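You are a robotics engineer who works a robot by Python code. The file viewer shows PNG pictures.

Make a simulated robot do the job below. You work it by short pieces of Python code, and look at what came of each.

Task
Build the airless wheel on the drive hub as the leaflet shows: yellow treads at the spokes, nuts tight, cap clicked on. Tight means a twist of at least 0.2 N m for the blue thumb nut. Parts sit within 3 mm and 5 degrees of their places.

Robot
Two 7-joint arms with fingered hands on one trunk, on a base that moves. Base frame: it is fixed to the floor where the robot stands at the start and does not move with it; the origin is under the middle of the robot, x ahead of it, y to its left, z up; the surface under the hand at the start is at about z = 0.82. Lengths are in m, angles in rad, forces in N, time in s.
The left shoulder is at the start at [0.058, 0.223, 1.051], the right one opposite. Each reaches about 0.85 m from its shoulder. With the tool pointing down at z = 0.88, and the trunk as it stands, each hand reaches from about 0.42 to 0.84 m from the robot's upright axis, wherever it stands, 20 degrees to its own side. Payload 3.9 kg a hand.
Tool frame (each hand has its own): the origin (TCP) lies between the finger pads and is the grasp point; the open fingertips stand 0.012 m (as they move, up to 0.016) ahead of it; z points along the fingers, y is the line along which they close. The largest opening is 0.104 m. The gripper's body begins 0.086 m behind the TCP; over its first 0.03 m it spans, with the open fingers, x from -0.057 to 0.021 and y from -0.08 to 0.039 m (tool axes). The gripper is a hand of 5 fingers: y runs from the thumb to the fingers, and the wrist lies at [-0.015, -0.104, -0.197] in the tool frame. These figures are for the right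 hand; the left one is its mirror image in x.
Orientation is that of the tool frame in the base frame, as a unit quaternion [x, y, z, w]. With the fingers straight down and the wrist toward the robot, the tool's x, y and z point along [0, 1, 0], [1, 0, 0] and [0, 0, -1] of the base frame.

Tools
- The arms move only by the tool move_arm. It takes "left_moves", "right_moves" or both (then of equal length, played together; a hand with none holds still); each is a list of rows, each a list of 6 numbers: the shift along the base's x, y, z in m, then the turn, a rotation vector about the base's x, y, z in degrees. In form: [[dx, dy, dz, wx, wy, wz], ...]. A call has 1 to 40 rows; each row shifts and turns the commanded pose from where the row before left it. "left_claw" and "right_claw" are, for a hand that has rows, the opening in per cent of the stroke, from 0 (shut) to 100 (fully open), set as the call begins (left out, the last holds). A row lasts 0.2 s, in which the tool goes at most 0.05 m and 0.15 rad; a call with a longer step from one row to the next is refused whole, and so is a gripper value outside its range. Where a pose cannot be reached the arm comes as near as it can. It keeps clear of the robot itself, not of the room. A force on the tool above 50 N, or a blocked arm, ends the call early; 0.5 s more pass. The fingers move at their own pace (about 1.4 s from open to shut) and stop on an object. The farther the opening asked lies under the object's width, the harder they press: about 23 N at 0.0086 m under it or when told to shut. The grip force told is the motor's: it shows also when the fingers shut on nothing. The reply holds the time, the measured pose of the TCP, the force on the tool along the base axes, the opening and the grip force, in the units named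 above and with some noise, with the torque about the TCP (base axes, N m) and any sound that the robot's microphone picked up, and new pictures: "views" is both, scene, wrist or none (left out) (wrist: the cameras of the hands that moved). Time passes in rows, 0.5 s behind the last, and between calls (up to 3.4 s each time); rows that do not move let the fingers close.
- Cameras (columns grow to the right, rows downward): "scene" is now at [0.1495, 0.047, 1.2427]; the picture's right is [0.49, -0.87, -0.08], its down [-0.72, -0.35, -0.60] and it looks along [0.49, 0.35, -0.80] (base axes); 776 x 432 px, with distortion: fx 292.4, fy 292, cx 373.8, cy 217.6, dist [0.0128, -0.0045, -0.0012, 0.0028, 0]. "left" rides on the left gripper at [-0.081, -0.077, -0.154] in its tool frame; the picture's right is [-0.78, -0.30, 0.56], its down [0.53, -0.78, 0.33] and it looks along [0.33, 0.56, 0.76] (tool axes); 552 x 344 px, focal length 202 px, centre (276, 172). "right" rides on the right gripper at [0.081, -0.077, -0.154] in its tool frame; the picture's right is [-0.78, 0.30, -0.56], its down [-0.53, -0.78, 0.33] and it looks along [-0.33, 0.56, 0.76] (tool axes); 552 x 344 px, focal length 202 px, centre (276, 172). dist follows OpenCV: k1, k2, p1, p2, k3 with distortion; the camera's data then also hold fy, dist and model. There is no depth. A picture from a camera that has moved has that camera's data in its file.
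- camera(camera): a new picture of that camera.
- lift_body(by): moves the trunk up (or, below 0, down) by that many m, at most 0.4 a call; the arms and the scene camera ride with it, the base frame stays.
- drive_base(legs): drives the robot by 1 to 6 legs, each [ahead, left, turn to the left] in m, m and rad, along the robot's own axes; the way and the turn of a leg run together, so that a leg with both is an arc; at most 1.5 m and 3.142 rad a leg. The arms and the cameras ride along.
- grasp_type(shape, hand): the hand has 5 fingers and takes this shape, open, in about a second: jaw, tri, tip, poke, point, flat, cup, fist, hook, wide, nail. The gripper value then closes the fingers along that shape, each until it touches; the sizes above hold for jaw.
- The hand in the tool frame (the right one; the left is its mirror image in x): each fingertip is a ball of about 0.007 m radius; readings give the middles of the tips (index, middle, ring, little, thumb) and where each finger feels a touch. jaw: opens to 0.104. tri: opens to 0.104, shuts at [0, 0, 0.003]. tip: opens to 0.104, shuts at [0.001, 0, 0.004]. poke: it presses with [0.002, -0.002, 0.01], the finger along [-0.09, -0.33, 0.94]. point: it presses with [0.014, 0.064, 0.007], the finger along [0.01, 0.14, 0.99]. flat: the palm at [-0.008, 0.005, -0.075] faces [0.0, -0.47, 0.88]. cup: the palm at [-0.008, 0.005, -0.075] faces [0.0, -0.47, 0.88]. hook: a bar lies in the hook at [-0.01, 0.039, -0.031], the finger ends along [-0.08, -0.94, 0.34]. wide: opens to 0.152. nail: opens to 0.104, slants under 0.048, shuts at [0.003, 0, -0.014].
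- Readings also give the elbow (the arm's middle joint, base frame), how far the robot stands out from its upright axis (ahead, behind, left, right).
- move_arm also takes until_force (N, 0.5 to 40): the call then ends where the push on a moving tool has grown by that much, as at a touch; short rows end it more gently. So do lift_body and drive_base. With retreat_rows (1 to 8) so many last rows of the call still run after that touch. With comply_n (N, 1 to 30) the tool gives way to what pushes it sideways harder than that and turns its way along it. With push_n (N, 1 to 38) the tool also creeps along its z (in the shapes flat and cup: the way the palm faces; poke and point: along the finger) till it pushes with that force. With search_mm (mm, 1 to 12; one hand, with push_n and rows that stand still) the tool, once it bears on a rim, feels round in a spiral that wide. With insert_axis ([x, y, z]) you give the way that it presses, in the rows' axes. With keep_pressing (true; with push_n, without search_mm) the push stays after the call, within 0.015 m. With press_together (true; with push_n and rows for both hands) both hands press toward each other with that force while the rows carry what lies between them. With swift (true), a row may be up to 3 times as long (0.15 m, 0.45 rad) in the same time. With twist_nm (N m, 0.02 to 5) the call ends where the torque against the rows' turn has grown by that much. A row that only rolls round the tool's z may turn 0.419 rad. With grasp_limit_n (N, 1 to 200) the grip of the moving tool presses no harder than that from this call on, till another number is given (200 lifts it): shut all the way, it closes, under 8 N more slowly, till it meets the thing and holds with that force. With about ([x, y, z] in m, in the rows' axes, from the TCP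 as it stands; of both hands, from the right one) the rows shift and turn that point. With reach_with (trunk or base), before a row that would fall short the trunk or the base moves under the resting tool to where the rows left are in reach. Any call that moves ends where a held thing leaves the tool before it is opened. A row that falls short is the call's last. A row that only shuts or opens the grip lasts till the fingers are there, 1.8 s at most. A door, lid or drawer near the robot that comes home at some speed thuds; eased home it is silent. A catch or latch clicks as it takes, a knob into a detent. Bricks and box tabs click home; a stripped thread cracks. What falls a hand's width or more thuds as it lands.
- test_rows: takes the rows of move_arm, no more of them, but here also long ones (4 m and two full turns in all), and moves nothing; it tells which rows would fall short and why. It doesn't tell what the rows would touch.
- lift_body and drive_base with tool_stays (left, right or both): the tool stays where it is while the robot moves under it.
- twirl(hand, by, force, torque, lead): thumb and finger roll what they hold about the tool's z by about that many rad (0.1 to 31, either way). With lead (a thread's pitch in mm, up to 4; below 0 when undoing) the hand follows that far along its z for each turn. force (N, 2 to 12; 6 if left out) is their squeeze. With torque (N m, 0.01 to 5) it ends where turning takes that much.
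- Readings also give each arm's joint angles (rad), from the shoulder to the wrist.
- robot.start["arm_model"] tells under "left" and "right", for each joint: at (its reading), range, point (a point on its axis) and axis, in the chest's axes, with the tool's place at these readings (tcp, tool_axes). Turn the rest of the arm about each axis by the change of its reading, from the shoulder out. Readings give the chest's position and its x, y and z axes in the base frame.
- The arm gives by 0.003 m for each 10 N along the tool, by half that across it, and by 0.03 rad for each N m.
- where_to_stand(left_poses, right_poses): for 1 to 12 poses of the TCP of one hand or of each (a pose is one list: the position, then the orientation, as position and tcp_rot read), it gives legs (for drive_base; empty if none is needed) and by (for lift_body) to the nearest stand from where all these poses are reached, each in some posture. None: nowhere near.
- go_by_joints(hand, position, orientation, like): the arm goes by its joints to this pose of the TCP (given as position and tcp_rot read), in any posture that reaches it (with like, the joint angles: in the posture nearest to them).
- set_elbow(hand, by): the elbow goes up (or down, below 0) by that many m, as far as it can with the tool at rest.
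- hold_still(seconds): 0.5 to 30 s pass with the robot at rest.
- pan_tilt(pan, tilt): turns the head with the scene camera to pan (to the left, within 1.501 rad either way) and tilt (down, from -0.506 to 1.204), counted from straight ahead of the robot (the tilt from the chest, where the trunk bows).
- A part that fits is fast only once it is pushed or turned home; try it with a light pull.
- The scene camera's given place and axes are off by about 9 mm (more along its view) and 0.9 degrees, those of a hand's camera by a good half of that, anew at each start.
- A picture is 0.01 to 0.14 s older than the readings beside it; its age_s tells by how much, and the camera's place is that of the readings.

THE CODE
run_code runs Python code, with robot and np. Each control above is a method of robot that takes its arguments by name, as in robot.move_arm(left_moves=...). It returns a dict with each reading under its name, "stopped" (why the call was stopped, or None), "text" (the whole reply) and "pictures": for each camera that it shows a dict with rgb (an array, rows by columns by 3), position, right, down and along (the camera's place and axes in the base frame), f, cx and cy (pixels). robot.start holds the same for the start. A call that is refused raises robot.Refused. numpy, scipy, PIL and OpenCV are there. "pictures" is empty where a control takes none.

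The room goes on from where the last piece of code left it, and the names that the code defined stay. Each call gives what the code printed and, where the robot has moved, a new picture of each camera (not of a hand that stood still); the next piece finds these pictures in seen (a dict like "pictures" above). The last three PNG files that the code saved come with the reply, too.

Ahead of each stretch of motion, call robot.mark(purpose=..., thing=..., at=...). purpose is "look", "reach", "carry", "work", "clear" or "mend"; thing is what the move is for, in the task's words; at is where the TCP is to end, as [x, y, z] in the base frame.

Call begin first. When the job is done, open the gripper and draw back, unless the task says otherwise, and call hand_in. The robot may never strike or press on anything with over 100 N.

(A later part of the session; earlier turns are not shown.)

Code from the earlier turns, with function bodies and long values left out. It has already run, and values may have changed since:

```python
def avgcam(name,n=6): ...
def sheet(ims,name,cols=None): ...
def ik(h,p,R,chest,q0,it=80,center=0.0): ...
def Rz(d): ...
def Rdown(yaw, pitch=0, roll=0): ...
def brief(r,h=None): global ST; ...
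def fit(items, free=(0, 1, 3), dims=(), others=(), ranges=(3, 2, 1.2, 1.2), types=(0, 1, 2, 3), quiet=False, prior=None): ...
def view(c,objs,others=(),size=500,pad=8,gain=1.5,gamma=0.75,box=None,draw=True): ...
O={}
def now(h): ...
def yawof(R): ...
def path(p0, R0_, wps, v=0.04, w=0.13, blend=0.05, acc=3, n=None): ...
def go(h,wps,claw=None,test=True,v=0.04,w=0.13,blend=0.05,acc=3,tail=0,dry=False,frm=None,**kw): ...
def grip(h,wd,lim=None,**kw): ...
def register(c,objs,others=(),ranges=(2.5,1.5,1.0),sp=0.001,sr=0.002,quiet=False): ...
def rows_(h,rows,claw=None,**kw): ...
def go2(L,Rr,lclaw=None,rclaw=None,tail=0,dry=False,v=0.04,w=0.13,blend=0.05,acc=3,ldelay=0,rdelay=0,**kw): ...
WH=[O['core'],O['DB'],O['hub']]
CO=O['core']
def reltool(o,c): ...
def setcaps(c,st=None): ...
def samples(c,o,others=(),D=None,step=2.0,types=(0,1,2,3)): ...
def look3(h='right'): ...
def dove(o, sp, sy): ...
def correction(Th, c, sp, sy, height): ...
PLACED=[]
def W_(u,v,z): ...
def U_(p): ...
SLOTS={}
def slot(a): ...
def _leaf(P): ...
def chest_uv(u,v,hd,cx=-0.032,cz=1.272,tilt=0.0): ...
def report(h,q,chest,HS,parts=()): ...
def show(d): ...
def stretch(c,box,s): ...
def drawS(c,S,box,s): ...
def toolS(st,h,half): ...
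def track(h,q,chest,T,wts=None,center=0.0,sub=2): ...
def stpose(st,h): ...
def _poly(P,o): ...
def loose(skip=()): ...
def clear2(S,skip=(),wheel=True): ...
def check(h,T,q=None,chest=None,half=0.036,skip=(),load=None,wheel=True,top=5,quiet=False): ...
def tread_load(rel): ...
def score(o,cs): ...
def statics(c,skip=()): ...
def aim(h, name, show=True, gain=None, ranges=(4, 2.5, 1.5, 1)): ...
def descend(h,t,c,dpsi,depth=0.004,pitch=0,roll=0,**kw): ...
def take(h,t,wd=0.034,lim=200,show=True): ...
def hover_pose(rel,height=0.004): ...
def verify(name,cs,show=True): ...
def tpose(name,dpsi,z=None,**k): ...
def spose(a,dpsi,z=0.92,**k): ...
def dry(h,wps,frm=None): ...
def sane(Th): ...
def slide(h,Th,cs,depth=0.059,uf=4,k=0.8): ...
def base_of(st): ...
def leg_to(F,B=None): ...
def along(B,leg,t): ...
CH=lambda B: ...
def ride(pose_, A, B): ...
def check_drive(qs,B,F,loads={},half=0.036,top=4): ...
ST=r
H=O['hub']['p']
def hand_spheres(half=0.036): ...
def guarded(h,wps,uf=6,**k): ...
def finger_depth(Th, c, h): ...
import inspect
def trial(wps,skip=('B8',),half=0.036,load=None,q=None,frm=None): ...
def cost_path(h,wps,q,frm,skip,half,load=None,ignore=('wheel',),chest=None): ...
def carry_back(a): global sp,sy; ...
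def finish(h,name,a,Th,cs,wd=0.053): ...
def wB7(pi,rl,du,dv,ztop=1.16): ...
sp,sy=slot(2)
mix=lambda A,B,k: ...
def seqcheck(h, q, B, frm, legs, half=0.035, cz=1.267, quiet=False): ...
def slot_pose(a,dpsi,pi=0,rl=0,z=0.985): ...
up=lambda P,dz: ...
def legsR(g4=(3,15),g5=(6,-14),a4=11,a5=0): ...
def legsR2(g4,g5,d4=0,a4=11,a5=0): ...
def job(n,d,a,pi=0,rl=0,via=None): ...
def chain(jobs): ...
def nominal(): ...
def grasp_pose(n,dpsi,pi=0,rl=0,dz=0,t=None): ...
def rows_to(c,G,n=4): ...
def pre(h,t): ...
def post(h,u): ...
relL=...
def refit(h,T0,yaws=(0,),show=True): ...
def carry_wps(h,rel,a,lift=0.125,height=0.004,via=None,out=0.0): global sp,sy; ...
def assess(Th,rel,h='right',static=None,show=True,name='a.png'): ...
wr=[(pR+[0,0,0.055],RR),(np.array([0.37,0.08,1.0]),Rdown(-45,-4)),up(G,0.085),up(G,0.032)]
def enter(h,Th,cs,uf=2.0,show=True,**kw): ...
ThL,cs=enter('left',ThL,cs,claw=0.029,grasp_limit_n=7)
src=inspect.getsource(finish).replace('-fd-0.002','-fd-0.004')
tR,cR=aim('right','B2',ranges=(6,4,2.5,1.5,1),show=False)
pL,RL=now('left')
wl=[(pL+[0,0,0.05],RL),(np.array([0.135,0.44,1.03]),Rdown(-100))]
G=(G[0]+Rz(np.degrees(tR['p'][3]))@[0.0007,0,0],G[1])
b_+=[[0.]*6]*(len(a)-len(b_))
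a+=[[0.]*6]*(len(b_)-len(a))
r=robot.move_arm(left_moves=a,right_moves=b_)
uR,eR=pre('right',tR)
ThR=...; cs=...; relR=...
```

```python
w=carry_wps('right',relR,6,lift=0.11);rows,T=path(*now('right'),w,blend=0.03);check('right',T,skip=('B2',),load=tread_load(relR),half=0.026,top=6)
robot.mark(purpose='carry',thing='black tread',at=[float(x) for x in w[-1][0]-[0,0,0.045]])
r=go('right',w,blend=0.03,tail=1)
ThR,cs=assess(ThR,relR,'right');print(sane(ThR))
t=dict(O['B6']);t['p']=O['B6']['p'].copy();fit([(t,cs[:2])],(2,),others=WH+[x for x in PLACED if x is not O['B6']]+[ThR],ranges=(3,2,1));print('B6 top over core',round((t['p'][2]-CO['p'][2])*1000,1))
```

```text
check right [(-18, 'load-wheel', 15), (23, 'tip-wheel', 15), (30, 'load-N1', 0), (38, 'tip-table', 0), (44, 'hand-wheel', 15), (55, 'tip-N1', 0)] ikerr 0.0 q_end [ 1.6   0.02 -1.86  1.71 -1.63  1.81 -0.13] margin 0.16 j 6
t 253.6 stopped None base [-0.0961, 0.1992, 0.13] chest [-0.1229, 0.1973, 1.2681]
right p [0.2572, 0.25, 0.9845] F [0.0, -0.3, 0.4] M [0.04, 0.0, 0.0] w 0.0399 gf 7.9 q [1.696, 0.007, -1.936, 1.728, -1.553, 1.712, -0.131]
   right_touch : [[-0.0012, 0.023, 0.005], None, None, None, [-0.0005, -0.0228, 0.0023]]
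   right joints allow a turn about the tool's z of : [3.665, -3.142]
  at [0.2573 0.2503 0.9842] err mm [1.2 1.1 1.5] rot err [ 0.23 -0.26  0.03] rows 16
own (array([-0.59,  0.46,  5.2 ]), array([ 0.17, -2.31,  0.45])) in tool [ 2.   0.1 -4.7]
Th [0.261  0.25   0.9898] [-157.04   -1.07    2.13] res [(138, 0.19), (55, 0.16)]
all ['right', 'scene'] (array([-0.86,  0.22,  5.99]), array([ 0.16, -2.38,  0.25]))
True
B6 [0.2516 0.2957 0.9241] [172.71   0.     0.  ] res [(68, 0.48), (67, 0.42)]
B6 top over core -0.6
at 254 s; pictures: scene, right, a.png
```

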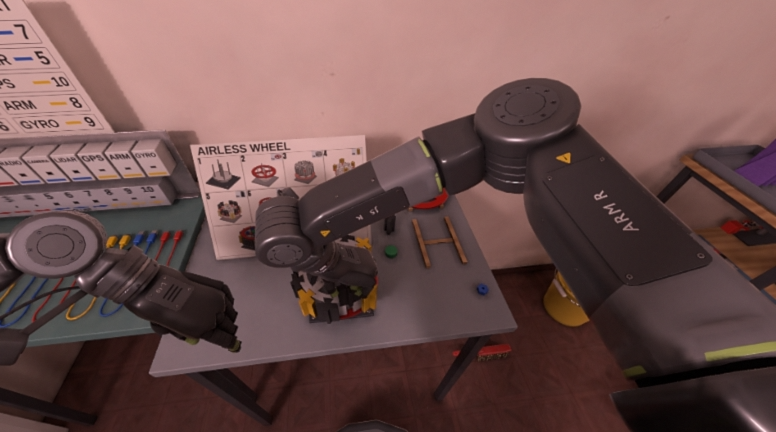

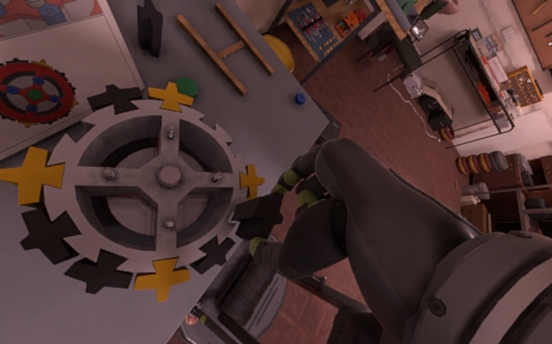

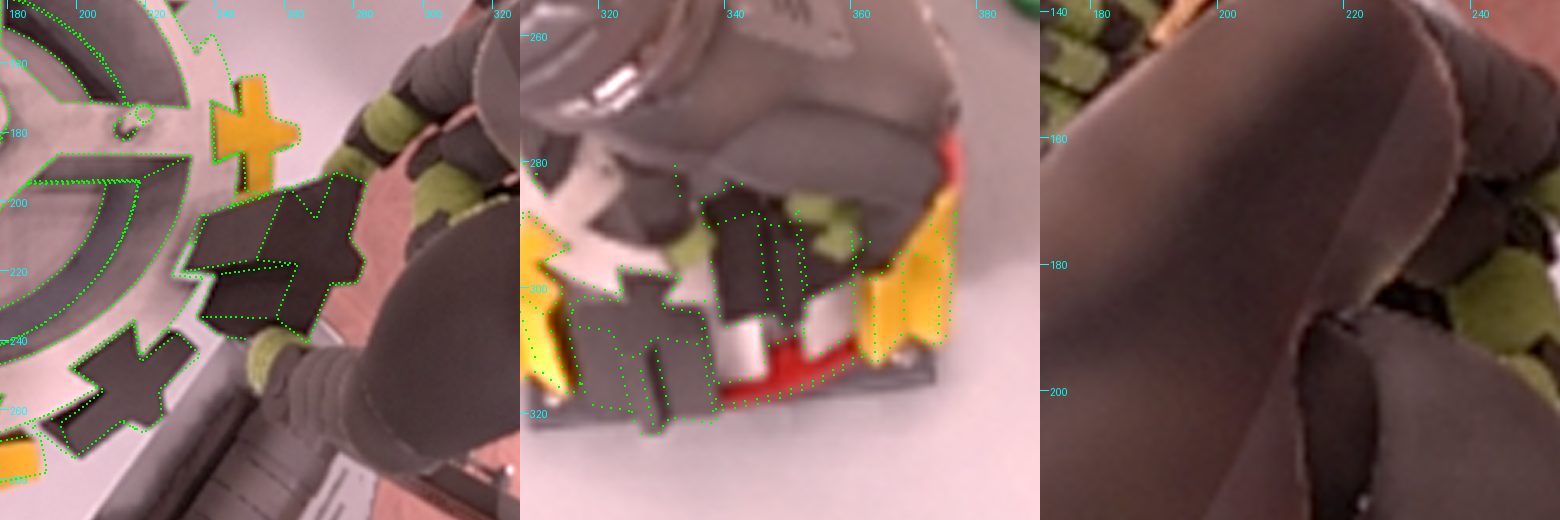

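```python
ThR,cs=enter('right',ThR,cs)
if dove(ThR,sp,sy)[0][2]<-5: cs=finish('right','B2',6,ThR,cs,wd=0.055)
```

```text
row [-0.0029 -0.0011 -0.0042  1.066  -2.1335 -0.2495]
t 255.8 stopped None base [-0.0961, 0.1992, 0.13] chest [-0.1229, 0.1973, 1.2681]
right p [0.256, 0.2484, 0.9674] F [0.6, 1.3, -1.0] M [0.04, 0.02, 0.0] w 0.0399 gf 7.7 q [1.674, 0.005, -1.965, 1.756, -1.606, 1.679, -0.077]
   right_touch : [[-0.0012, 0.0218, 0.0045], None, None, None, [-0.001, -0.0226, 0.0021]]
   right joints allow a turn about the tool's z of : [3.491, -3.142]
  at [0.2553 0.2488 0.9669] yaw -68.11 tilt [7.14 1.42]
own (array([ -0.18,   0.61, -10.4 ]), array([0.14, 0.58, 0.25])) in tool [ 1.9 -0.2 -4.9]
t 257.5 stopped None base [-0.0961, 0.1992, 0.13] chest [-0.1228, 0.1973, 1.2681]
right p [0.2564, 0.2479, 0.9441] F [-0.1, -0.6, -0.2] M [-0.01, -0.02, 0.0] w 0.0382 gf 8.3 q [1.63, -0.009, -2.0, 1.726, -1.641, 1.653, -0.068]
   right_touch : [[0.0001, 0.0213, 0.0039], None, None, None, [-0.0008, -0.0214, 0.0024]]
   right joints allow a turn about the tool's z of : [3.316, -3.142]
  at [0.2554 0.2487 0.9436] yaw -68.67 tilt [7.05 1.44]
 sank 23.3 of 24.5
t 259.1 stopped None base [-0.0961, 0.1992, 0.13] chest [-0.1229, 0.1973, 1.2681]
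right p [0.2565, 0.2479, 0.9444] F [0.1, 0.3, 0.4] M [0.02, 0.01, -0.01] w 0.0549 gf 0.1 q [1.63, -0.009, -2.0, 1.726, -1.639, 1.653, -0.068]
   left_mean force : [0.03, -0.26, -0.13]
   right_mean force : [-0.03, 0.06, -0.09]
   right joints allow a turn about the tool's z of : [3.316, -3.142]
[[-0.0003  0.0348  0.0034]
 [-0.008  -0.004  -0.0468]
 [-0.0002 -0.0359  0.0028]]
[]
B2 slot 6 radial, along, top over core (mm) [-3.3 -3.3  8. ] yaw -0.7 ['right']
at 259 s; pictures: scene, right, a.png
```

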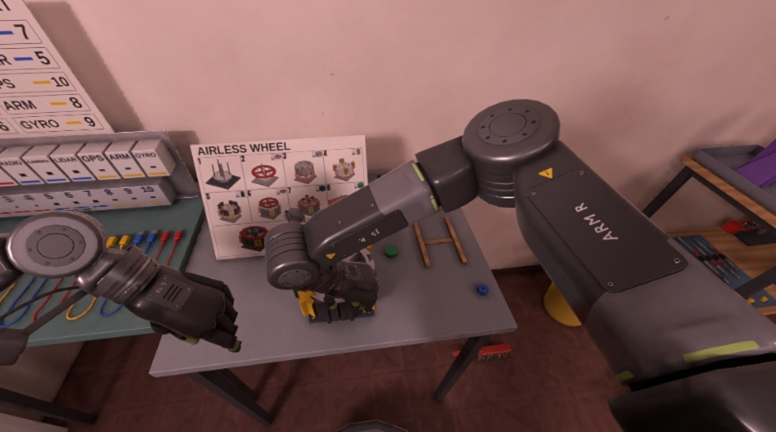

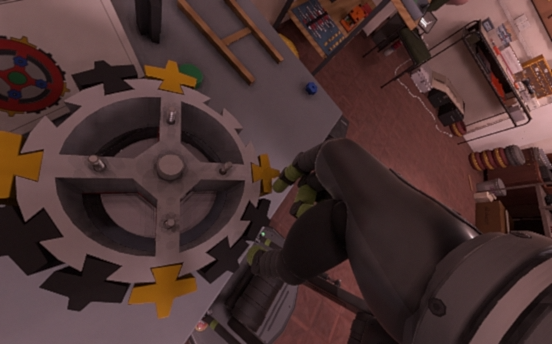

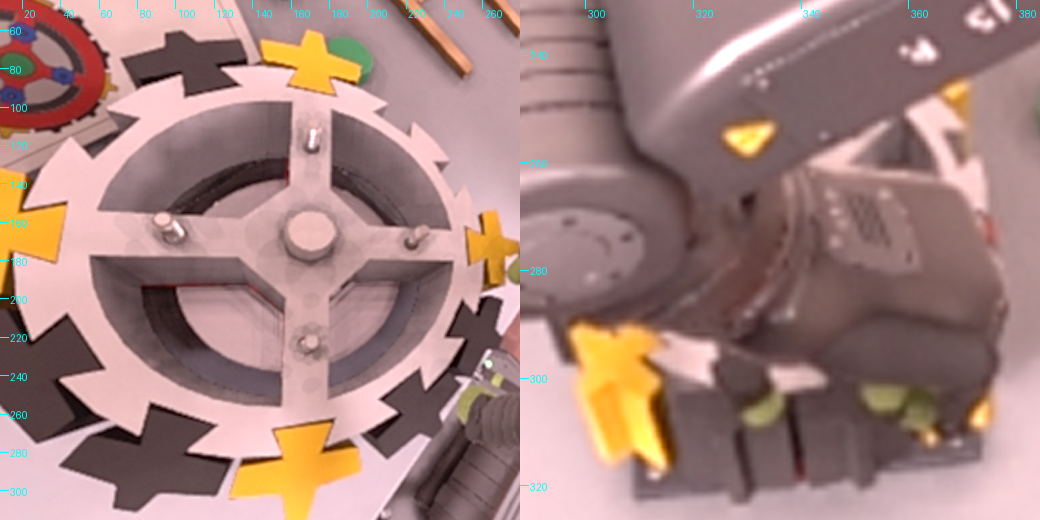

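```python
nominal()
def heights(c,names=None):
    register(c,WH,PLACED,ranges=(4,2.5,1.5,1),sp=0.002,sr=0.003,quiet=True);out={}
    for n in names or SLOTS.values():
        t=dict(O[n]);t['p']=O[n]['p'].copy();oth=WH+[x for x in PLACED if x is not O[n]]
        if len(samples(c,t,oth)['u'])<15:continue
        fit([(t,[c])],(2,),others=oth,ranges=(4,2,1),quiet=True);out[n]=float(round((t['p'][2]-CO['p'][2])*1000,1))
    print(c['name'],'tops over core mm',out)
heights(cs[0]);view(cs[0],WH+PLACED,size=900,box=(160,140,300,300),gain=2.2).save('a.png')
pR,RR=now('right');G=grasp_pose('B3',90)
wr=[(pR+[0,0,0.06],RR),(np.array([0.44,0.15,1.0]),Rdown(-35,-2)),up(G,0.075),up(G,0.032)]
rows,T=path(pR,RR,wr,blend=0.03);o,Q,E=check('right',T,skip=('B3',),top=7)
```

```text
right tops over core mm {'Y1': -0.3, 'Y3': -0.3, 'Y2': 0.6, 'Y4': -2.8, 'B8': -2.6, 'B7': -1.2, 'B1': -1.0, 'B6': 3.5, 'B2': 0.4}
 check right [(-15, 'tip-wheel', 0), (3, 'hand-wheel', 0), (40, 'tip-leaflet', 13), (45, 'hand-leaflet', 13), (72, 'tip-K', 13), (75, 'tip-table', 13), (81, 'hand-B4', 13)] ikerr 0.0 q_end [ 1.55  0.21 -2.15  1.09 -2.06  0.98 -1.46] margin 0.29 j 6
at 259 s; pictures: a.png
```

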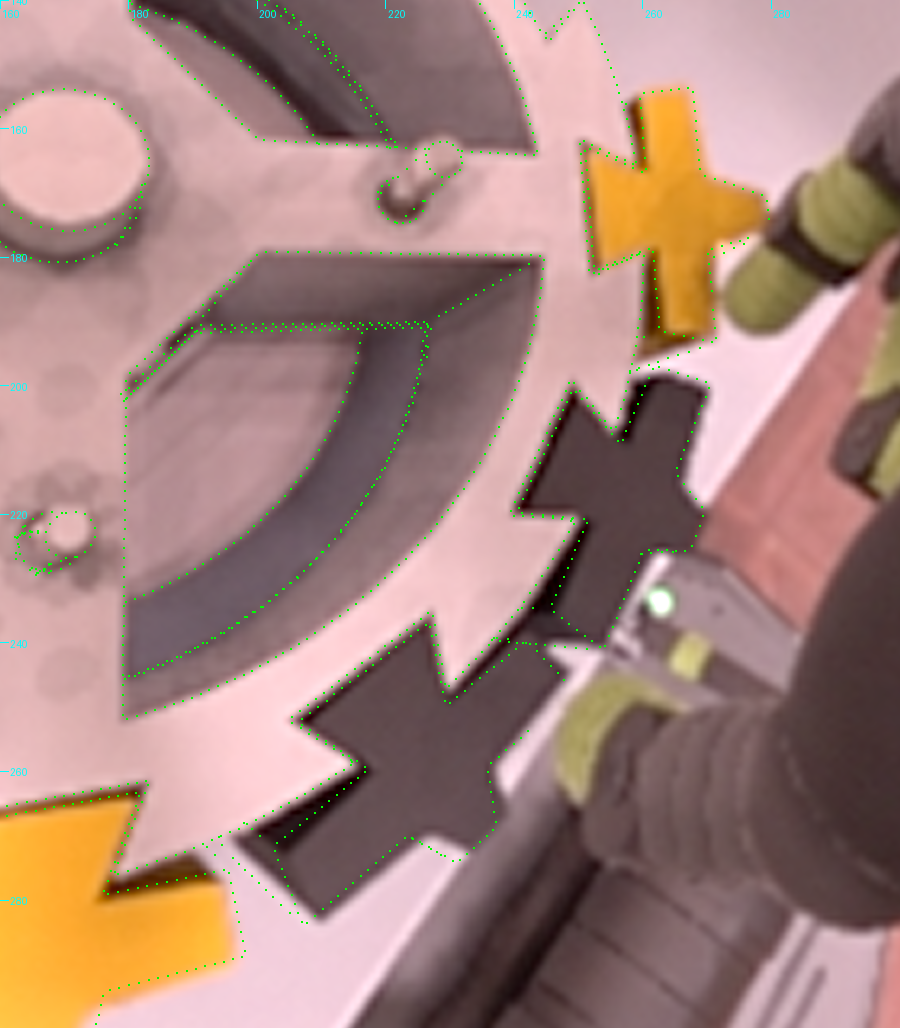

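```python
robot.mark(purpose='reach',thing='black tread',at=[float(x) for x in G[0]])
r=go('right',wr,claw=0.056,blend=0.03,tail=1)
tR,cR=aim('right','B3',ranges=(6,4,2.5,1.5,1),show=False);cside=cR
def pick_plate(h,t,c,dpsi,pi=0,rl=0,dz=0,**kw):
    G=grasp_pose(None,dpsi,pi,rl,t=t,dz=dz);G=(G[0]+Rz(np.degrees(t['p'][3]))@[0.0005,0,0],G[1])
    r=rows_(h,rows_to(c,G),**kw)
    if r['stopped']:return None
    u,e=pre(h,t)
    if abs(e[0])>0.003 or abs(e[1])>0.005:print('OFF');return None
    grip(h,0.029,lim=8);Th,rel,I=post(h,u);I.save('a.png');return Th,rel
ThR,relR=pick_plate('right',tR,cR,90)
```

```text
t 262.1 stopped None base [-0.0961, 0.1992, 0.13] chest [-0.1229, 0.1956, 1.2727]
right p [0.5499, 0.1543, 0.9099] F [0.2, 0.3, 0.5] M [0.0, -0.01, 0.0] w 0.0552 gf 0.1 q [1.515, 0.227, -2.084, 1.077, -2.1, 1.004, -1.497]
   right joints allow a turn about the tool's z of : [0.698, -0.698]
  at [0.5489 0.1547 0.9084] err mm [-0.8 -0.3  1.9] rot err [-0.14  0.28  0.13] rows 14
B3 [0.5495 0.1543 0.8781] [-109.23    0.      0.  ] res [(137, 0.12)]
  seen minus map (array([-0.3, -0.8, -0.4]), np.float64(-1.03)) in tool [-0.1  0.7 30.3]
t 263.4 stopped None base [-0.0961, 0.1992, 0.13] chest [-0.1229, 0.1958, 1.2727]
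right p [0.5491, 0.1538, 0.8718] F [-0.3, 0.5, -0.4] M [0.02, 0.02, -0.01] w 0.0552 gf 0.1 q [1.44, 0.192, -2.1, 0.993, -2.133, 0.962, -1.461]
   right joints allow a turn about the tool's z of : [0.698, -0.698]
  at [0.5493 0.1544 0.8716] yaw -19.29 tilt [ 0.2  -0.02]
   right before closing, part in tool [ 0.6  0.9 -5.7]
t 264.6 stopped None base [-0.0961, 0.1992, 0.13] chest [-0.1229, 0.1959, 1.2727]
right p [0.5491, 0.154, 0.8719] F [0.3, 0.1, 0.2] M [0.05, -0.02, -0.01] w 0.0374 gf 8.2 q [1.44, 0.192, -2.098, 0.993, -2.133, 0.962, -1.461]
   left_mean force : [-0.14, 0.18, 0.13]
   right_mean force : [0.03, -0.18, 0.01]
   right_touch : [[-0.0009, 0.0215, 0.0035], None, None, None, [-0.0013, -0.0219, 0.0038]]
   right joints allow a turn about the tool's z of : [0.698, -0.698]
[[ 0.0001  0.0262  0.0045]
 [-0.0075 -0.0042 -0.0516]
 [ 0.     -0.0277  0.0027]]
Th [0.5504 0.1539 0.8771] [-108.95    0.49   -0.18] res [(140, 0.11)]
  moved by (array([ 0.1, -0.8, -0.1]), np.float64(0.43), array([ 0.49, -0.18])) in tool [-0.3  1.2 -5.5]
at 265 s; pictures: scene, right, a.png
```

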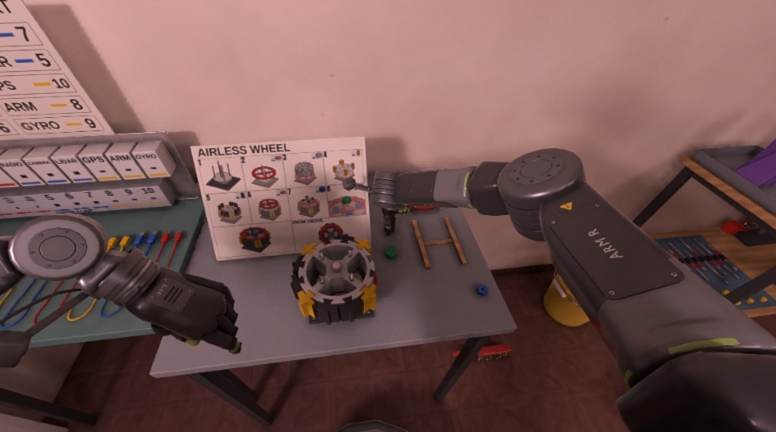

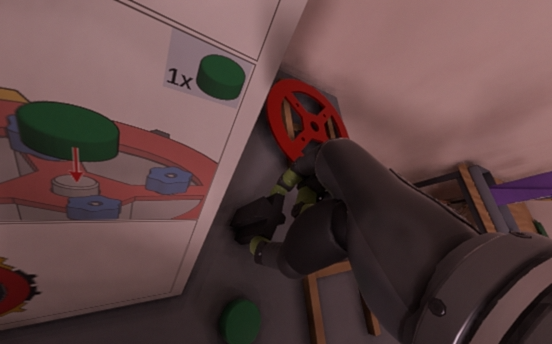

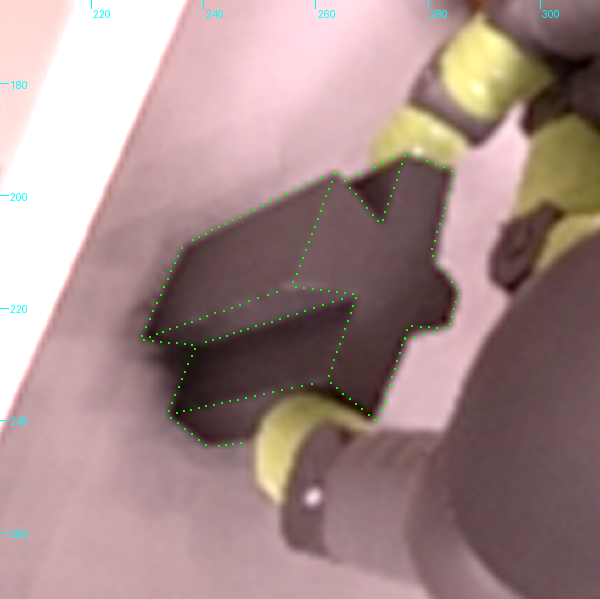

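```python
w=carry_wps('right',relR,9,lift=0.09);rows,T=path(*now('right'),w,blend=0.03);check('right',T,skip=('B3',),load=tread_load(relR),half=0.026,top=6)
robot.mark(purpose='carry',thing='black tread',at=[float(x) for x in w[-1][0]-[0,0,0.045]])
r=go('right',w,blend=0.03,tail=1)
ThR,cs=assess(ThR,relR,'right');e,a=dove(ThR,sp,sy)
if sane(ThR) and np.hypot(e[0],e[1])<3:
    ThR,cs=enter('right',ThR,cs)
    if dove(ThR,sp,sy)[0][2]<-5: cs=finish('right','B3',9,ThR,cs,wd=0.055)
```

```text
check right [(-18, 'load-wheel', 12), (25, 'tip-wheel', 12), (36, 'hand-leaflet', 0), (36, 'tip-leaflet', 0), (42, 'tip-table', 0), (43, 'load-leaflet', 3)] ikerr 0.0 q_end [ 1.74  0.5  -2.09  1.94 -2.32  0.96 -1.61] margin 0.47 j 3
t 267.4 stopped None base [-0.0961, 0.1992, 0.13] chest [-0.124, 0.1971, 1.2702]
right p [0.3758, 0.1988, 0.9835] F [-0.6, 0.7, -0.2] M [-0.01, 0.02, 0.01] w 0.0375 gf 8.2 q [1.754, 0.51, -2.087, 1.944, -2.302, 0.958, -1.625]
   right_touch : [[-0.0012, 0.0225, 0.0036], None, None, None, [-0.0013, -0.0225, 0.0037]]
   right joints allow a turn about the tool's z of : [5.236, -0.524]
  at [0.3757 0.1987 0.9827] err mm [-0.7 -0.9  0.8] rot err [-0.14  0.15  0.11] rows 13
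own (array([ 2.9 , -0.66,  4.07]), array([-0.31, -0.95,  0.62])) in tool [-0.2  1.2 -5.6]
Th [0.3777 0.1981 0.9881] [-66.69  -1.04  -0.29] res [(140, 0.16), (49, 0.15)]
all ['right', 'scene'] (array([ 2.75, -0.76,  4.52]), array([-0.14, -1.07,  0.6 ]))
 row [-0.0002  0.0018 -0.0025  1.0416  0.2815 -0.6003]
t 269.6 stopped None base [-0.0961, 0.1992, 0.13] chest [-0.1243, 0.1972, 1.2702]
right p [0.3759, 0.2004, 0.9693] F [-0.2, 0.1, 0.1] M [-0.04, 0.04, 0.0] w 0.0375 gf 8.1 q [1.717, 0.508, -2.087, 1.932, -2.347, 0.949, -1.593]
   right_touch : [[-0.0005, 0.0222, 0.0047], None, None, None, [-0.0004, -0.0216, 0.0037]]
   right joints allow a turn about the tool's z of : [5.411, -0.698]
  at [0.3757 0.2006 0.9682] yaw 21.93 tilt [0.47 0.06]
own (array([-0.21,  0.09, -8.  ]), array([ 0.43, -0.24, -0.41])) in tool [ 0.2  0.6 -6.4]
Th [0.3769 0.2001 0.9755] [-67.71  -0.15  -0.61] res [(119, 0.14), (50, 0.22)]
all ['right', 'scene'] (array([-0.16,  0.11, -7.94]), array([ 0.51, -0.37, -0.42]))
t 271.5 stopped None base [-0.0961, 0.1992, 0.13] chest [-0.1243, 0.1972, 1.2702]
right p [0.3767, 0.2001, 0.9412] F [-0.1, -0.5, -1.1] M [0.0, 0.0, -0.02] w 0.0327 gf 8.5 q [1.648, 0.496, -2.101, 1.892, -2.416, 0.923, -1.573]
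   right_touch : [[-0.0009, 0.0202, 0.0039], None, None, None, [-0.0009, -0.0222, 0.0027]]
   right joints allow a turn about the tool's z of : [5.411, -0.698]
  at [0.3774 0.2005 0.94  ] yaw 22.23 tilt [0.67 0.37]
 sank 28.2 of 28.3
t 273.2 stopped None base [-0.0961, 0.1992, 0.13] chest [-0.1243, 0.1972, 1.2702]
right p [0.3769, 0.2001, 0.9415] F [-0.7, -0.2, -0.9] M [-0.01, 0.0, -0.01] w 0.0552 gf 0.1 q [1.649, 0.496, -2.1, 1.892, -2.416, 0.923, -1.574]
   left_mean force : [0.17, -0.05, 0.15]
   right_mean force : [0.29, 0.01, -0.24]
   right joints allow a turn about the tool's z of : [5.411, -0.698]
[[ 0.0003  0.0338  0.0047]
 [-0.0077 -0.0039 -0.048 ]
 [ 0.0001 -0.036   0.0034]]
[]
B3 slot 9 radial, along, top over core (mm) [-0.6 -0.4 -0.4] yaw -0.1 ['right', 'scene']
at 273 s; pictures: scene, right, a.png
```

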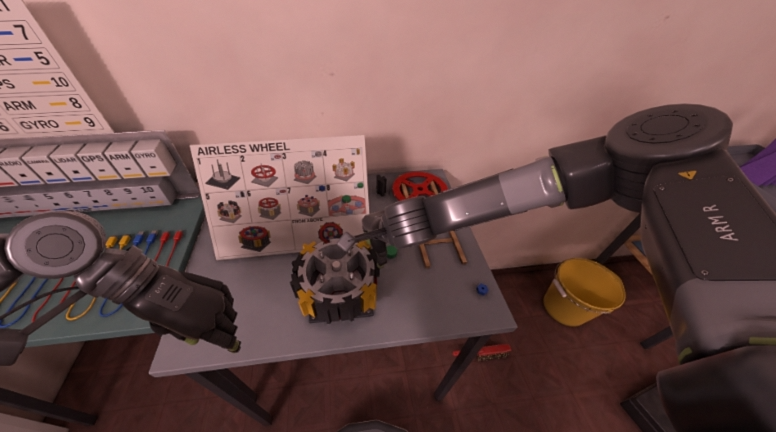

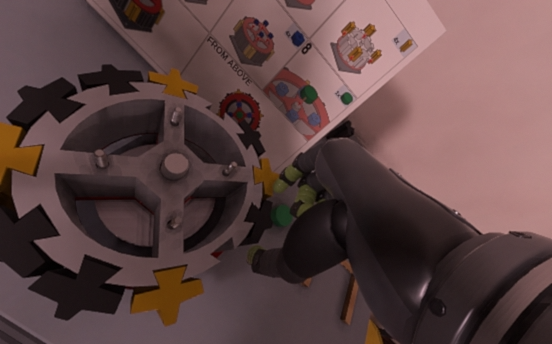

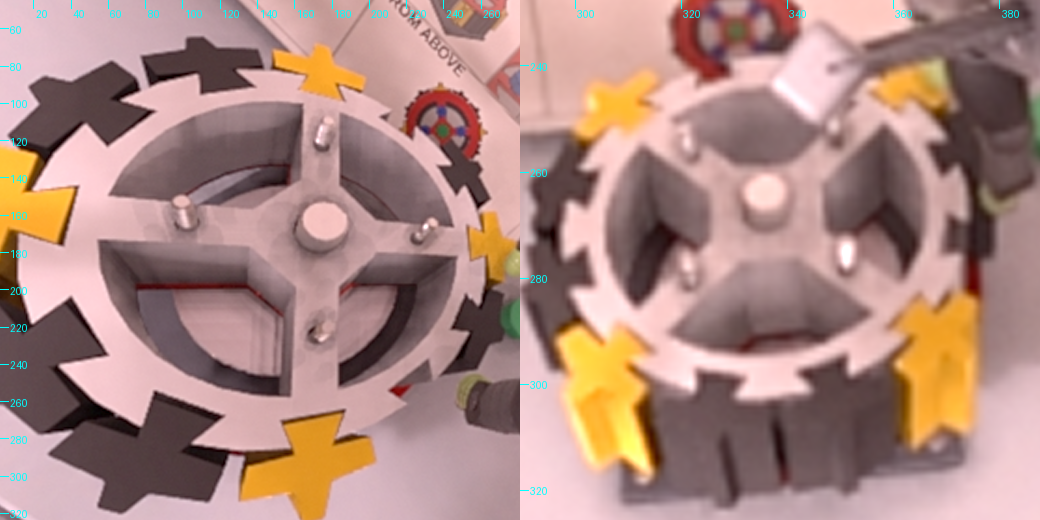

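```python
nominal()
midp=lambda A,B_,p,k=0.5:(np.array(p),mix(A[1],B_[1],k))
def legsA(g4):
    G4=grasp_pose('B4',-90,*g4);S4=slot_pose(0,-90,*g4)
    return [('toB4',[up(G4,0.08),G4],('B4',)),('B4>0',[up(G4,0.08),midp(G4,S4,W_(0.55,0.05,1.0),0.3),up(S4,0.02),up(S4,-0.045)],('B4',)),('out',[up(S4,0.03),(W_(0.5,0.02,1.08),Rdown(0))],('B4',))]
D2G=(O['D2']['p'][:3]+[0,0,0.001],Rdown(8.3))
def legsB(g5,psiD=98.2):
    G5=grasp_pose('B5',-90,*g5);S5=slot_pose(8,-90,*g5);DP=(np.array([H[0],H[1],0.93]),Rdown(psiD))
    return (W_(0.70,0.03,1.0),G5[1]),[('toB5',[(W_(0.77,0.10,0.95),G5[1]),up(G5,0.04),G5],('B4','B5')),('B5>8',[up(G5,0.04),(W_(0.77,0.09,0.95),G5[1]),midp(G5,S5,W_(0.55,0.0,1.0)),up(S5,0.02),up(S5,-0.045)],('B4','B5')),
      ('toD2',[up(S5,0.03),(W_(0.55,-0.02,1.0),Rdown(90)),up(D2G,0.1),D2G],('B4','B5','D2')),('D2>w',[up(D2G,0.12),midp(D2G,DP,W_(0.5,0.02,1.0)),up(DP,0.05),DP],('B4','B5','D2'))]
pR,RR=now('right');B0=base_of(ST);wpark=[(pR+[0,0,0.06],RR),(np.array([0.37,0.0,1.03]),Rdown(0))]
rows,T=path(pR,RR,wpark);o,Qp,E=check('right',T)
for B in ((0.11,0.17,15),(0.09,0.16,20),(0.12,0.19,10)):
    print(B);check_drive({'left':np.array(ST['left_joint angles']),'right':Qp[-1]},B0,B)
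    st=ride(wpark[-1],B0,B);print('  start',np.round(U_(st[0]),3),round(yawof(st[1])))
    seqcheck('right',Qp[-1],B,st,legsA((-6,12)))
    st,L=legsB((9,-15));q,e=ik('right',st[0],st[1],CH(B),[1.5,0.7,-1.9,1.1,2.2,-0.6,-1.2],60);print('  flipped',np.round(q,2),round(e,4))
    seqcheck('right',q,B,st,L)
```

```text
check right [(-14, 'tip-wheel', 0), (6, 'hand-wheel', 0), (111, 'tip-table', 0), (114, 'hand-leaflet', 0), (114, 'tip-leaflet', 0)] ikerr 0.0 q_end [ 1.96  1.07 -2.19  2.2  -2.27  1.09 -1.66] margin 0.32 j 4
(0.11, 0.17, 15)
 drive [ 0.17  -0.065  0.271] [(85, 'right-leaflet'), (92, 'right-B4'), (102, 'left-wheel'), (164, 'right-wheel')]
  start [0.598 0.03  1.03 ] 16
   toB4 0.0 0.32 4 0.18 [(7, 'hand-leaflet', 8), (36, 'hand-B5', 9)] [ 1.52  0.69 -2.15  1.28 -1.7   0.42 -2.31]
   B4>0 0.0 0.09 6 0.28 [(7, 'hand-leaflet', 0), (36, 'hand-B5', 0)] [ 1.47  0.03 -1.88  1.71 -1.8   1.85  0.24]
   out 14.6 0.03 4 0.23 [(76, 'tip-leaflet', 0), (86, 'hand-leaflet', 0)] [ 2.15  1.04 -2.15  2.48 -2.05  1.47 -1.28]
  flipped [ 1.77  1.08 -2.13  1.66  1.98 -0.37 -0.79] 0.0
   toB5 0.0 0.43 3 0.14 [(18, 'hand-leaflet', 7), (18, 'hand-wall', 7)] [ 1.29  0.54 -1.81  0.93  2.22 -0.37 -1.13]
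   B5>8 0.0 0.35 4 0.14 [(18, 'hand-leaflet', 0), (18, 'hand-wall', 1)] [ 1.34  0.86 -1.83  2.09  2.09 -0.97 -1.78]
   toD2 0.0 0.33 4 0.23 [(5, 'tip-table', 29), (25, 'hand-table', 29)] [ 1.27  0.96 -1.88  1.47  0.65 -0.69  1.38]
   D2>w 0.0 0.07 4 0.14 [(5, 'tip-table', 0), (25, 'hand-table', 0)] [ 1.41  0.63 -1.94  2.25  0.81 -0.73  0.58]
(0.09, 0.16, 20)
 drive [ 0.146 -0.079  0.358] [(50, 'right-leaflet'), (92, 'right-B4'), (120, 'left-wheel'), (148, 'right-wheel')]
  start [0.588 0.063 1.03 ] 21
   toB4 0.0 0.32 4 0.18 [(7, 'hand-leaflet', 8), (36, 'hand-B5', 9)] [ 1.52  0.77 -2.17  1.27 -1.68  0.41 -2.31]
   B4>0 0.0 0.12 6 0.27 [(7, 'hand-leaflet', 0), (36, 'hand-B5', 0)] [ 1.5   0.1  -1.9   1.7  -1.78  1.82  0.24]
   out 9.9 0.02 4 0.22 [(76, 'tip-leaflet', 0), (86, 'hand-leaflet', 0)] [ 2.13  1.13 -2.13  2.49 -2.07  1.53 -1.29]
  flipped [ 1.79  1.16 -2.15  1.65  1.96 -0.37 -0.77] 0.0
   toB5 0.0 0.42 3 0.14 [(18, 'hand-leaflet', 7), (18, 'hand-wall', 7)] [ 1.28  0.61 -1.8   0.92  2.25 -0.36 -1.15]
   B5>8 0.0 0.36 4 0.14 [(18, 'hand-leaflet', 0), (18, 'hand-wall', 1)] [ 1.34  0.93 -1.83  2.08  2.11 -0.95 -1.79]
   toD2 0.0 0.34 4 0.22 [(5, 'tip-table', 29), (25, 'hand-table', 29)] [ 1.26  1.03 -1.88  1.46  0.66 -0.68  1.4 ]
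   D2>w 0.0 0.08 4 0.14 [(5, 'tip-table', 0), (25, 'hand-table', 0)] [ 1.39  0.71 -1.92  2.24  0.82 -0.73  0.58]
(0.12, 0.19, 10)
 drive [ 0.184 -0.038  0.184] [(93, 'right-B4'), (97, 'left-wheel'), (110, 'right-leaflet'), (169, 'right-wheel')]
  start [0.594 0.008 1.03 ] 11
   toB4 0.0 0.32 4 0.21 [(7, 'hand-leaflet', 8), (36, 'hand-B5', 9)] [ 1.5   0.63 -2.12  1.24 -1.62  0.43 -2.43]
   B4>0 0.0 0.09 6 0.3 [(7, 'hand-leaflet', 0), (36, 'hand-B5', 0)] [ 1.47 -0.01 -1.89  1.75 -1.82  1.85  0.23]
   out 11.3 0.04 4 0.23 [(76, 'tip-leaflet', 0), (86, 'hand-leaflet', 0)] [ 2.12  1.03 -2.12  2.48 -2.07  1.44 -1.34]
  flipped [ 1.71  1.02 -2.05  1.61  2.06 -0.41 -0.9 ] 0.0001
   toB5 0.0 0.52 3 0.14 [(18, 'hand-leaflet', 7), (18, 'hand-wall', 7)] [ 1.28  0.46 -1.78  0.88  2.25 -0.42 -1.21]
   B5>8 0.0 0.37 4 0.13 [(18, 'hand-leaflet', 0), (18, 'hand-wall', 1)] [ 1.33  0.82 -1.82  2.08  2.09 -1.03 -1.81]
   toD2 0.0 0.35 4 0.23 [(5, 'tip-table', 29), (25, 'hand-table', 29)] [ 1.28  0.89 -1.9   1.42  0.69 -0.66  1.31]
   D2>w 0.0 0.1 4 0.14 [(5, 'tip-table', 0), (25, 'hand-table', 0)] [ 1.43  0.61 -1.97  2.25  0.85 -0.7   0.52]
at 273 s; pictures: none, as the robot has not moved
```

```python
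RB=(0.11,0.18,12.0);g4=(-4,17);G4=grasp_pose('B4',-90,*g4)
after=(W_(0.675,0.02,1.0),G4[1]);before=ride(after,RB,B0);print(np.round(before[0],3),yawof(before[1]))
wpark=[(pR+[0,0,0.06],RR),before];rows,T=path(pR,RR,wpark,blend=0.03);o,Qp,E=check('right',T)
out=check_drive({'left':np.array(ST['left_joint angles']),'right':Qp[-1]},B0,RB)
seqcheck('right',Qp[-1],RB,after,legsA(g4)[:2])
if out[0][0]>35:
    robot.mark(purpose='reach',thing='black tread',at=[float(x) for x in G4[0]])
    r=go('right',wpark,claw=0.056,blend=0.03)
    cs=look3('right');heights(cs[1])
    r=robot.drive_base(legs=[leg_to(RB)]);brief(r);print(base_of(ST))
```

```text
[ 0.455 -0.001  1.   ] 12.108763534693711
 check right [(-14, 'tip-wheel', 0), (6, 'hand-wheel', 0), (111, 'tip-table', 0), (114, 'hand-leaflet', 0), (114, 'tip-leaflet', 0)] ikerr 0.0 q_end [ 1.83  1.02 -2.18  1.69 -1.62  0.54 -2.4 ] margin 0.38 j 3
 drive [ 0.172 -0.05   0.219] [(87, 'right-B4'), (91, 'right-B5'), (98, 'left-wheel'), (107, 'right-leaflet')]
   toB4 0.0 0.39 3 0.12 [(24, 'hand-leaflet', 6), (37, 'tip-B5', 7)] [ 1.48  0.67 -2.12  1.22 -1.49  0.34 -2.53]
   B4>0 0.0 0.04 6 0.34 [(24, 'hand-leaflet', 1), (37, 'tip-B5', 0)] [ 1.45 -0.02 -1.9   1.73 -1.88  1.9   0.29]
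t 276.0 stopped None base [-0.0961, 0.1992, 0.13] chest [-0.1245, 0.1945, 1.2733]
right p [0.4552, 0.0013, 0.9991] F [0.0, 0.0, 0.1] M [-0.04, 0.02, 0.01] w 0.0552 gf 0.1 q [1.763, 1.035, -2.098, 1.691, -1.663, 0.571, -2.395]
   right joints allow a turn about the tool's z of : [2.793, -0.175]
  at [ 0.4557 -0.0002  0.9989] err mm [ 0.3  1.1 -1.1] rot err [-0.04 -0.23  0.1 ] rows 9
scene tops over core mm {'Y1': 1.2, 'Y3': -0.8, 'Y2': -0.6, 'Y4': -1.8, 'B8': -1.4, 'B7': -2.1, 'B1': -2.1, 'B6': 1.4, 'B2': 0.9, 'B3': -1.0}
t 278.1 stopped None base [0.0836, 0.1964, 0.361] chest [0.0585, 0.1845, 1.2723]
left p [0.2581, 0.4802, 1.0284] F [0.5, 0.4, -0.2] M [0.02, 0.02, 0.02] w 0.0519 gf 0.0 q [1.623, 1.304, -1.808, 2.239, 2.054, -1.075, -1.133]
right p [0.665, 0.1245, 0.9976] F [-0.2, 0.9, 1.0] M [-0.01, 0.0, 0.0] w 0.0552 gf 0.1 q [1.765, 1.035, -2.096, 1.689, -1.656, 0.574, -2.4]
[ 0.1123  0.1804 12.2628]
at 278 s; pictures: scene, right, left
```

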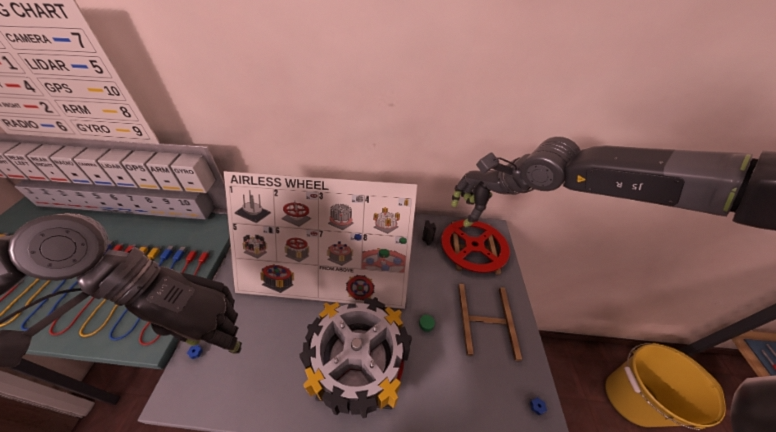

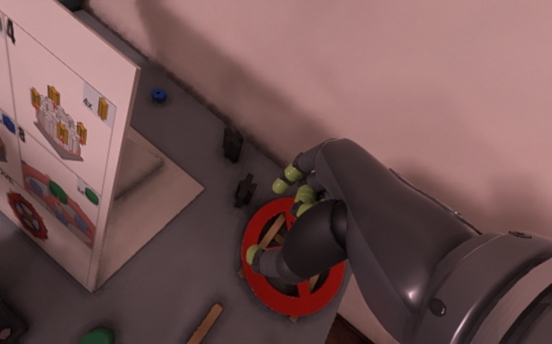

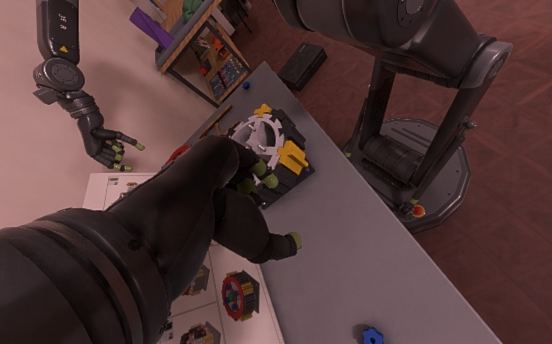

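```python
RBa=base_of(ST);qn=np.array(ST['right_joint angles'])
for g in ((-4,17),(-9,17),(-12,16)):
    print(g);seqcheck('right',qn,RBa,now('right'),legsA(g)[:2])
    L=legsA(g);dry('right',L[0][1]+L[1][1])
```

```text
(-4, 17)
   toB4 0.0 0.47 3 0.12 [(24, 'hand-leaflet', 6), (37, 'tip-B5', 7)] [ 1.45  0.7  -2.06  1.24 -1.56  0.37 -2.5 ]
   B4>0 0.0 0.03 6 0.32 [(24, 'hand-leaflet', 1), (37, 'tip-B5', 0)] [ 1.45 -0.02 -1.9   1.74 -1.88  1.9   0.3 ]
every row is in reach
(-9, 17)
   toB4 0.0 0.36 7 0.15 [(20, 'hand-leaflet', 6), (37, 'hand-B5', 7)] [ 1.44  0.67 -2.02  1.16 -1.4   0.49 -2.65]
   B4>0 0.0 0.13 6 0.35 [(20, 'hand-leaflet', 1), (37, 'hand-B5', 0)] [ 1.48  0.03 -1.9   1.8  -1.88  1.81  0.32]
every row is in reach
(-12, 16)
   toB4 0.0 0.32 7 0.16 [(18, 'hand-leaflet', 6), (36, 'hand-B5', 7)] [ 1.44  0.64 -2.01  1.11 -1.35  0.56 -2.69]
   B4>0 0.0 0.22 4 0.33 [(18, 'hand-leaflet', 1), (36, 'hand-B5', 0)] [ 1.54  0.04 -1.95  1.82 -1.83  1.7   0.33]
every row is in reach
at 278 s; pictures: scene
```

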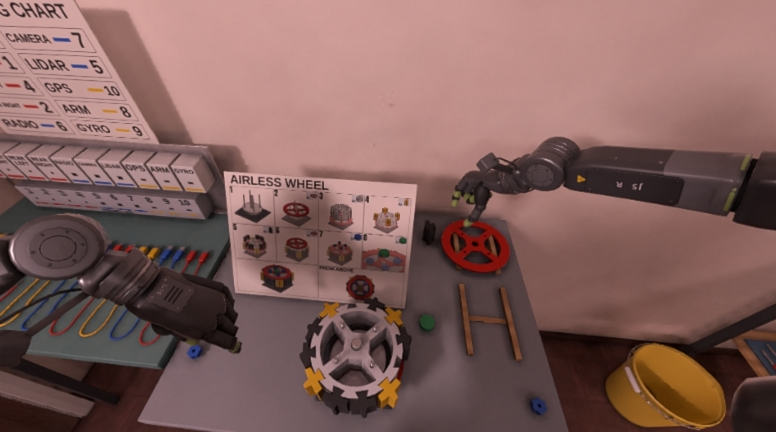

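```python
def grasp_pose(n,dpsi,pi=0,rl=0,dz=0,t=None):
    o=t or O[n];R=Rdown(np.degrees(o['p'][3])+dpsi,pi,rl);c_=o['p'][:3]+[0,0,dz-0.0075-0.026*abs(np.sin(np.radians(pi)))*0.3]-0.0035*R[:,2]
    if dpsi%180==0:c_=c_+Rz(np.degrees(o['p'][3]))@[-0.00155,0,-0.0007]
    return (c_,R)
def pre(h,t):
    c=setcaps(avgcam(h,3));u=dict(t);u['p']=t['p'].copy();fit([(u,[c])],(0,1,2,3),ranges=(3,2,1.2),prior=[.004,.004,.0006,.1,1,1],quiet=True)
    rel=reltool(u,c);ax=rel[1][:,2];e=rel[0]+ax*(0.0035-rel[0][2])/ax[2];print('  ',h,'before closing: top in tool',np.round(rel[0]*1000,1),'axis at the tips',np.round(e[:2]*1000,1));return u,e
g4=(-8,17);G4=grasp_pose('B4',-90,*g4)
r=go('right',[up(G4,0.07),up(G4,0.032)],blend=0.03,tail=1)
tR,cR=aim('right','B4',ranges=(6,4,2.5,1.5,1),show=False)
res=pick_plate('right',tR,cR,-90,*g4)
if res:ThR,relR=res
```

```text
t 279.7 stopped None base [0.0835, 0.1963, 0.361] chest [0.0585, 0.1844, 1.2721]
right p [0.7155, 0.1819, 0.9086] F [0.0, -0.2, -0.4] M [0.02, -0.02, 0.0] w 0.0552 gf 0.1 q [1.487, 0.71, -2.004, 1.229, -1.445, 0.515, -2.609]
   right joints allow a turn about the tool's z of : [1.745, 0.0]
  at [0.7154 0.1811 0.9067] err mm [-1.5 -1.9  1.1] rot err [-0.11 -0.06  0.23] rows 7
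B4 [0.7156 0.1833 0.8785] [115.18   0.     0.  ] res [(103, 0.15)]
  seen minus map (array([-0.5, -0.4, -0.3]), np.float64(0.53)) in tool [-6.2  5.  27.1]
t 280.9 stopped None base [0.0835, 0.1963, 0.361] chest [0.0585, 0.1845, 1.2721]
right p [0.7202, 0.1831, 0.8737] F [-0.6, -0.6, -0.2] M [0.02, 0.02, 0.0] w 0.0552 gf 0.1 q [1.4, 0.667, -1.976, 1.134, -1.417, 0.478, -2.674]
   right joints allow a turn about the tool's z of : [1.571, 0.0]
  at [0.72   0.1836 0.8741] yaw 24.82 tilt [12.1  14.25]
   right before closing: top in tool [ 2.4 -3.4 -3.8] axis at the tips [ 0.2 -2.3]
t 282.1 stopped None base [0.0835, 0.1963, 0.361] chest [0.0585, 0.1845, 1.2721]
right p [0.7199, 0.1849, 0.873] F [0.7, 0.5, 0.3] M [0.02, 0.02, 0.0] w 0.0382 gf 8.4 q [1.4, 0.667, -1.977, 1.134, -1.419, 0.476, -2.672]
   left_mean force : [-0.03, -0.13, 0.02]
   right_mean force : [0.34, -0.17, 0.25]
   right_touch : [[0.0, 0.0209, 0.0056], None, None, None, [0.0014, -0.0229, 0.0029]]
   right joints allow a turn about the tool's z of : [1.571, 0.0]
[[ 0.0002  0.0251  0.0037]
 [-0.0085 -0.0042 -0.052 ]
 [ 0.0006 -0.0276  0.003 ]]
Th [0.7185 0.1861 0.8787] [115.03   0.04   0.91] res [(86, 0.15)]
  moved by (array([ 1.5,  2.6, -0.2]), np.float64(-0.24), array([0.04, 0.91])) in tool [ 2.7 -0.9 -4.8]
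at 282 s; pictures: scene, right, a.png
```

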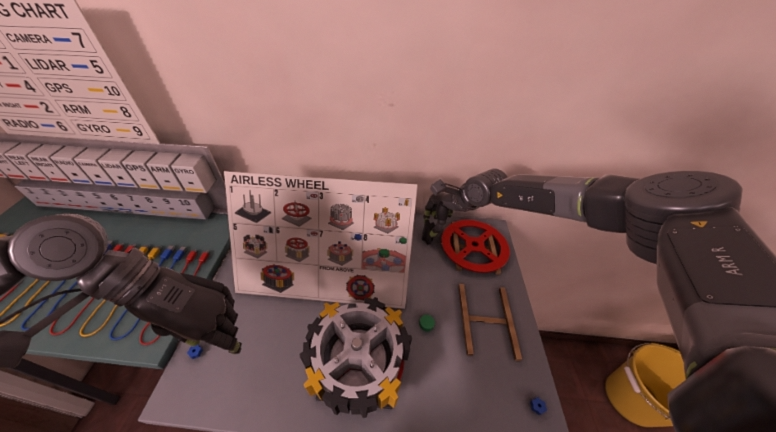

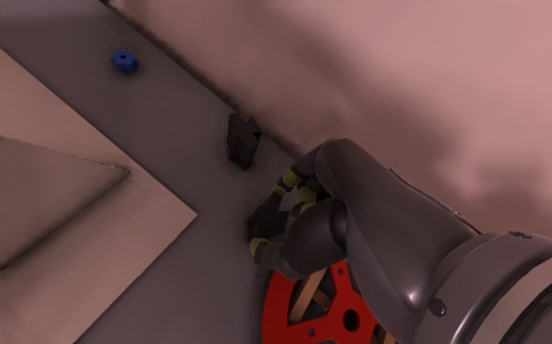

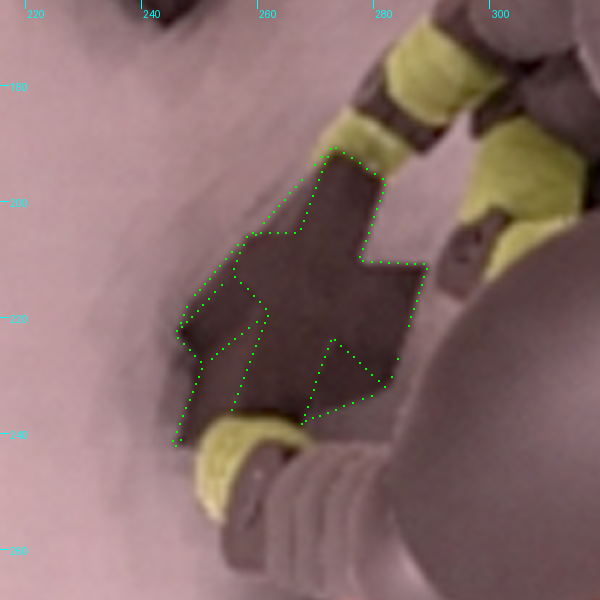

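```python
t5,c5=aim('right','B5',show=False);O['B5']['p'][[0,1,3]]=t5['p'][[0,1,3]]
p0,R0=now('right');sp,sy=slot(0);pt,Rt=hover_pose(relR)
w=[(p0+[0,0,0.03],R0),(W_(0.69,0.03,0.97),mix(R0,Rt,0.08)),(W_(0.53,0.06,1.015),mix(R0,Rt,0.5)),(pt+[0,0,0.032],Rt),(pt,Rt)]
rows,T=path(p0,R0,w,blend=0.03);o,Q,E=check('right',T,skip=('B4',),load=tread_load(relR),half=0.026,top=7)
if o[1][0]>=12:
    robot.mark(purpose='carry',thing='black tread',at=[float(x) for x in pt-[0,0,0.045]])
    r=go('right',w,blend=0.03,tail=1)
    ThR,cs=assess(ThR,relR,'right');print(sane(ThR))
```

```text
B5 [0.759  0.2665 0.8781] [169.28   0.     0.  ] res [(122, 0.16)]
  seen minus map (array([ 0.8,  1.3, -0.7]), np.float64(-0.53)) in tool [58.9 69.   2.7]
 check right [(-18, 'load-wheel', 18), (20, 'hand-leaflet', 1), (22, 'load-D2', 0), (22, 'tip-wheel', 18), (38, 'tip-table', 0), (40, 'tip-D2', 0), (41, 'tip-B5', 1)] ikerr 0.0 q_end [ 1.5   0.03 -1.81  1.82 -1.83  1.93  0.3 ] margin 0.04 j 6
t 287.1 stopped None base [0.0835, 0.1963, 0.361] chest [0.0554, 0.1869, 1.2702]
right p [0.4258, 0.3166, 0.983] F [0.7, -1.1, 0.6] M [0.01, 0.02, 0.04] w 0.0385 gf 8.2 q [1.67, -0.002, -1.955, 1.836, -1.695, 1.744, 0.337]
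   right_touch : [[0.0009, 0.0212, 0.0047], None, None, None, [0.0024, -0.0226, 0.0031]]
   right joints allow a turn about the tool's z of : [3.142, -1.745]
  at [0.4251 0.3169 0.9843] err mm [-0.4 -1.8  2.3] rot err [0.04 0.03 0.19] rows 19
own (array([ 0.35, -1.59,  3.52]), array([1.14, 0.14, 0.37])) in tool [ 3.1 -0.3 -3.7]
True
at 287 s; pictures: scene, right, a.png
```

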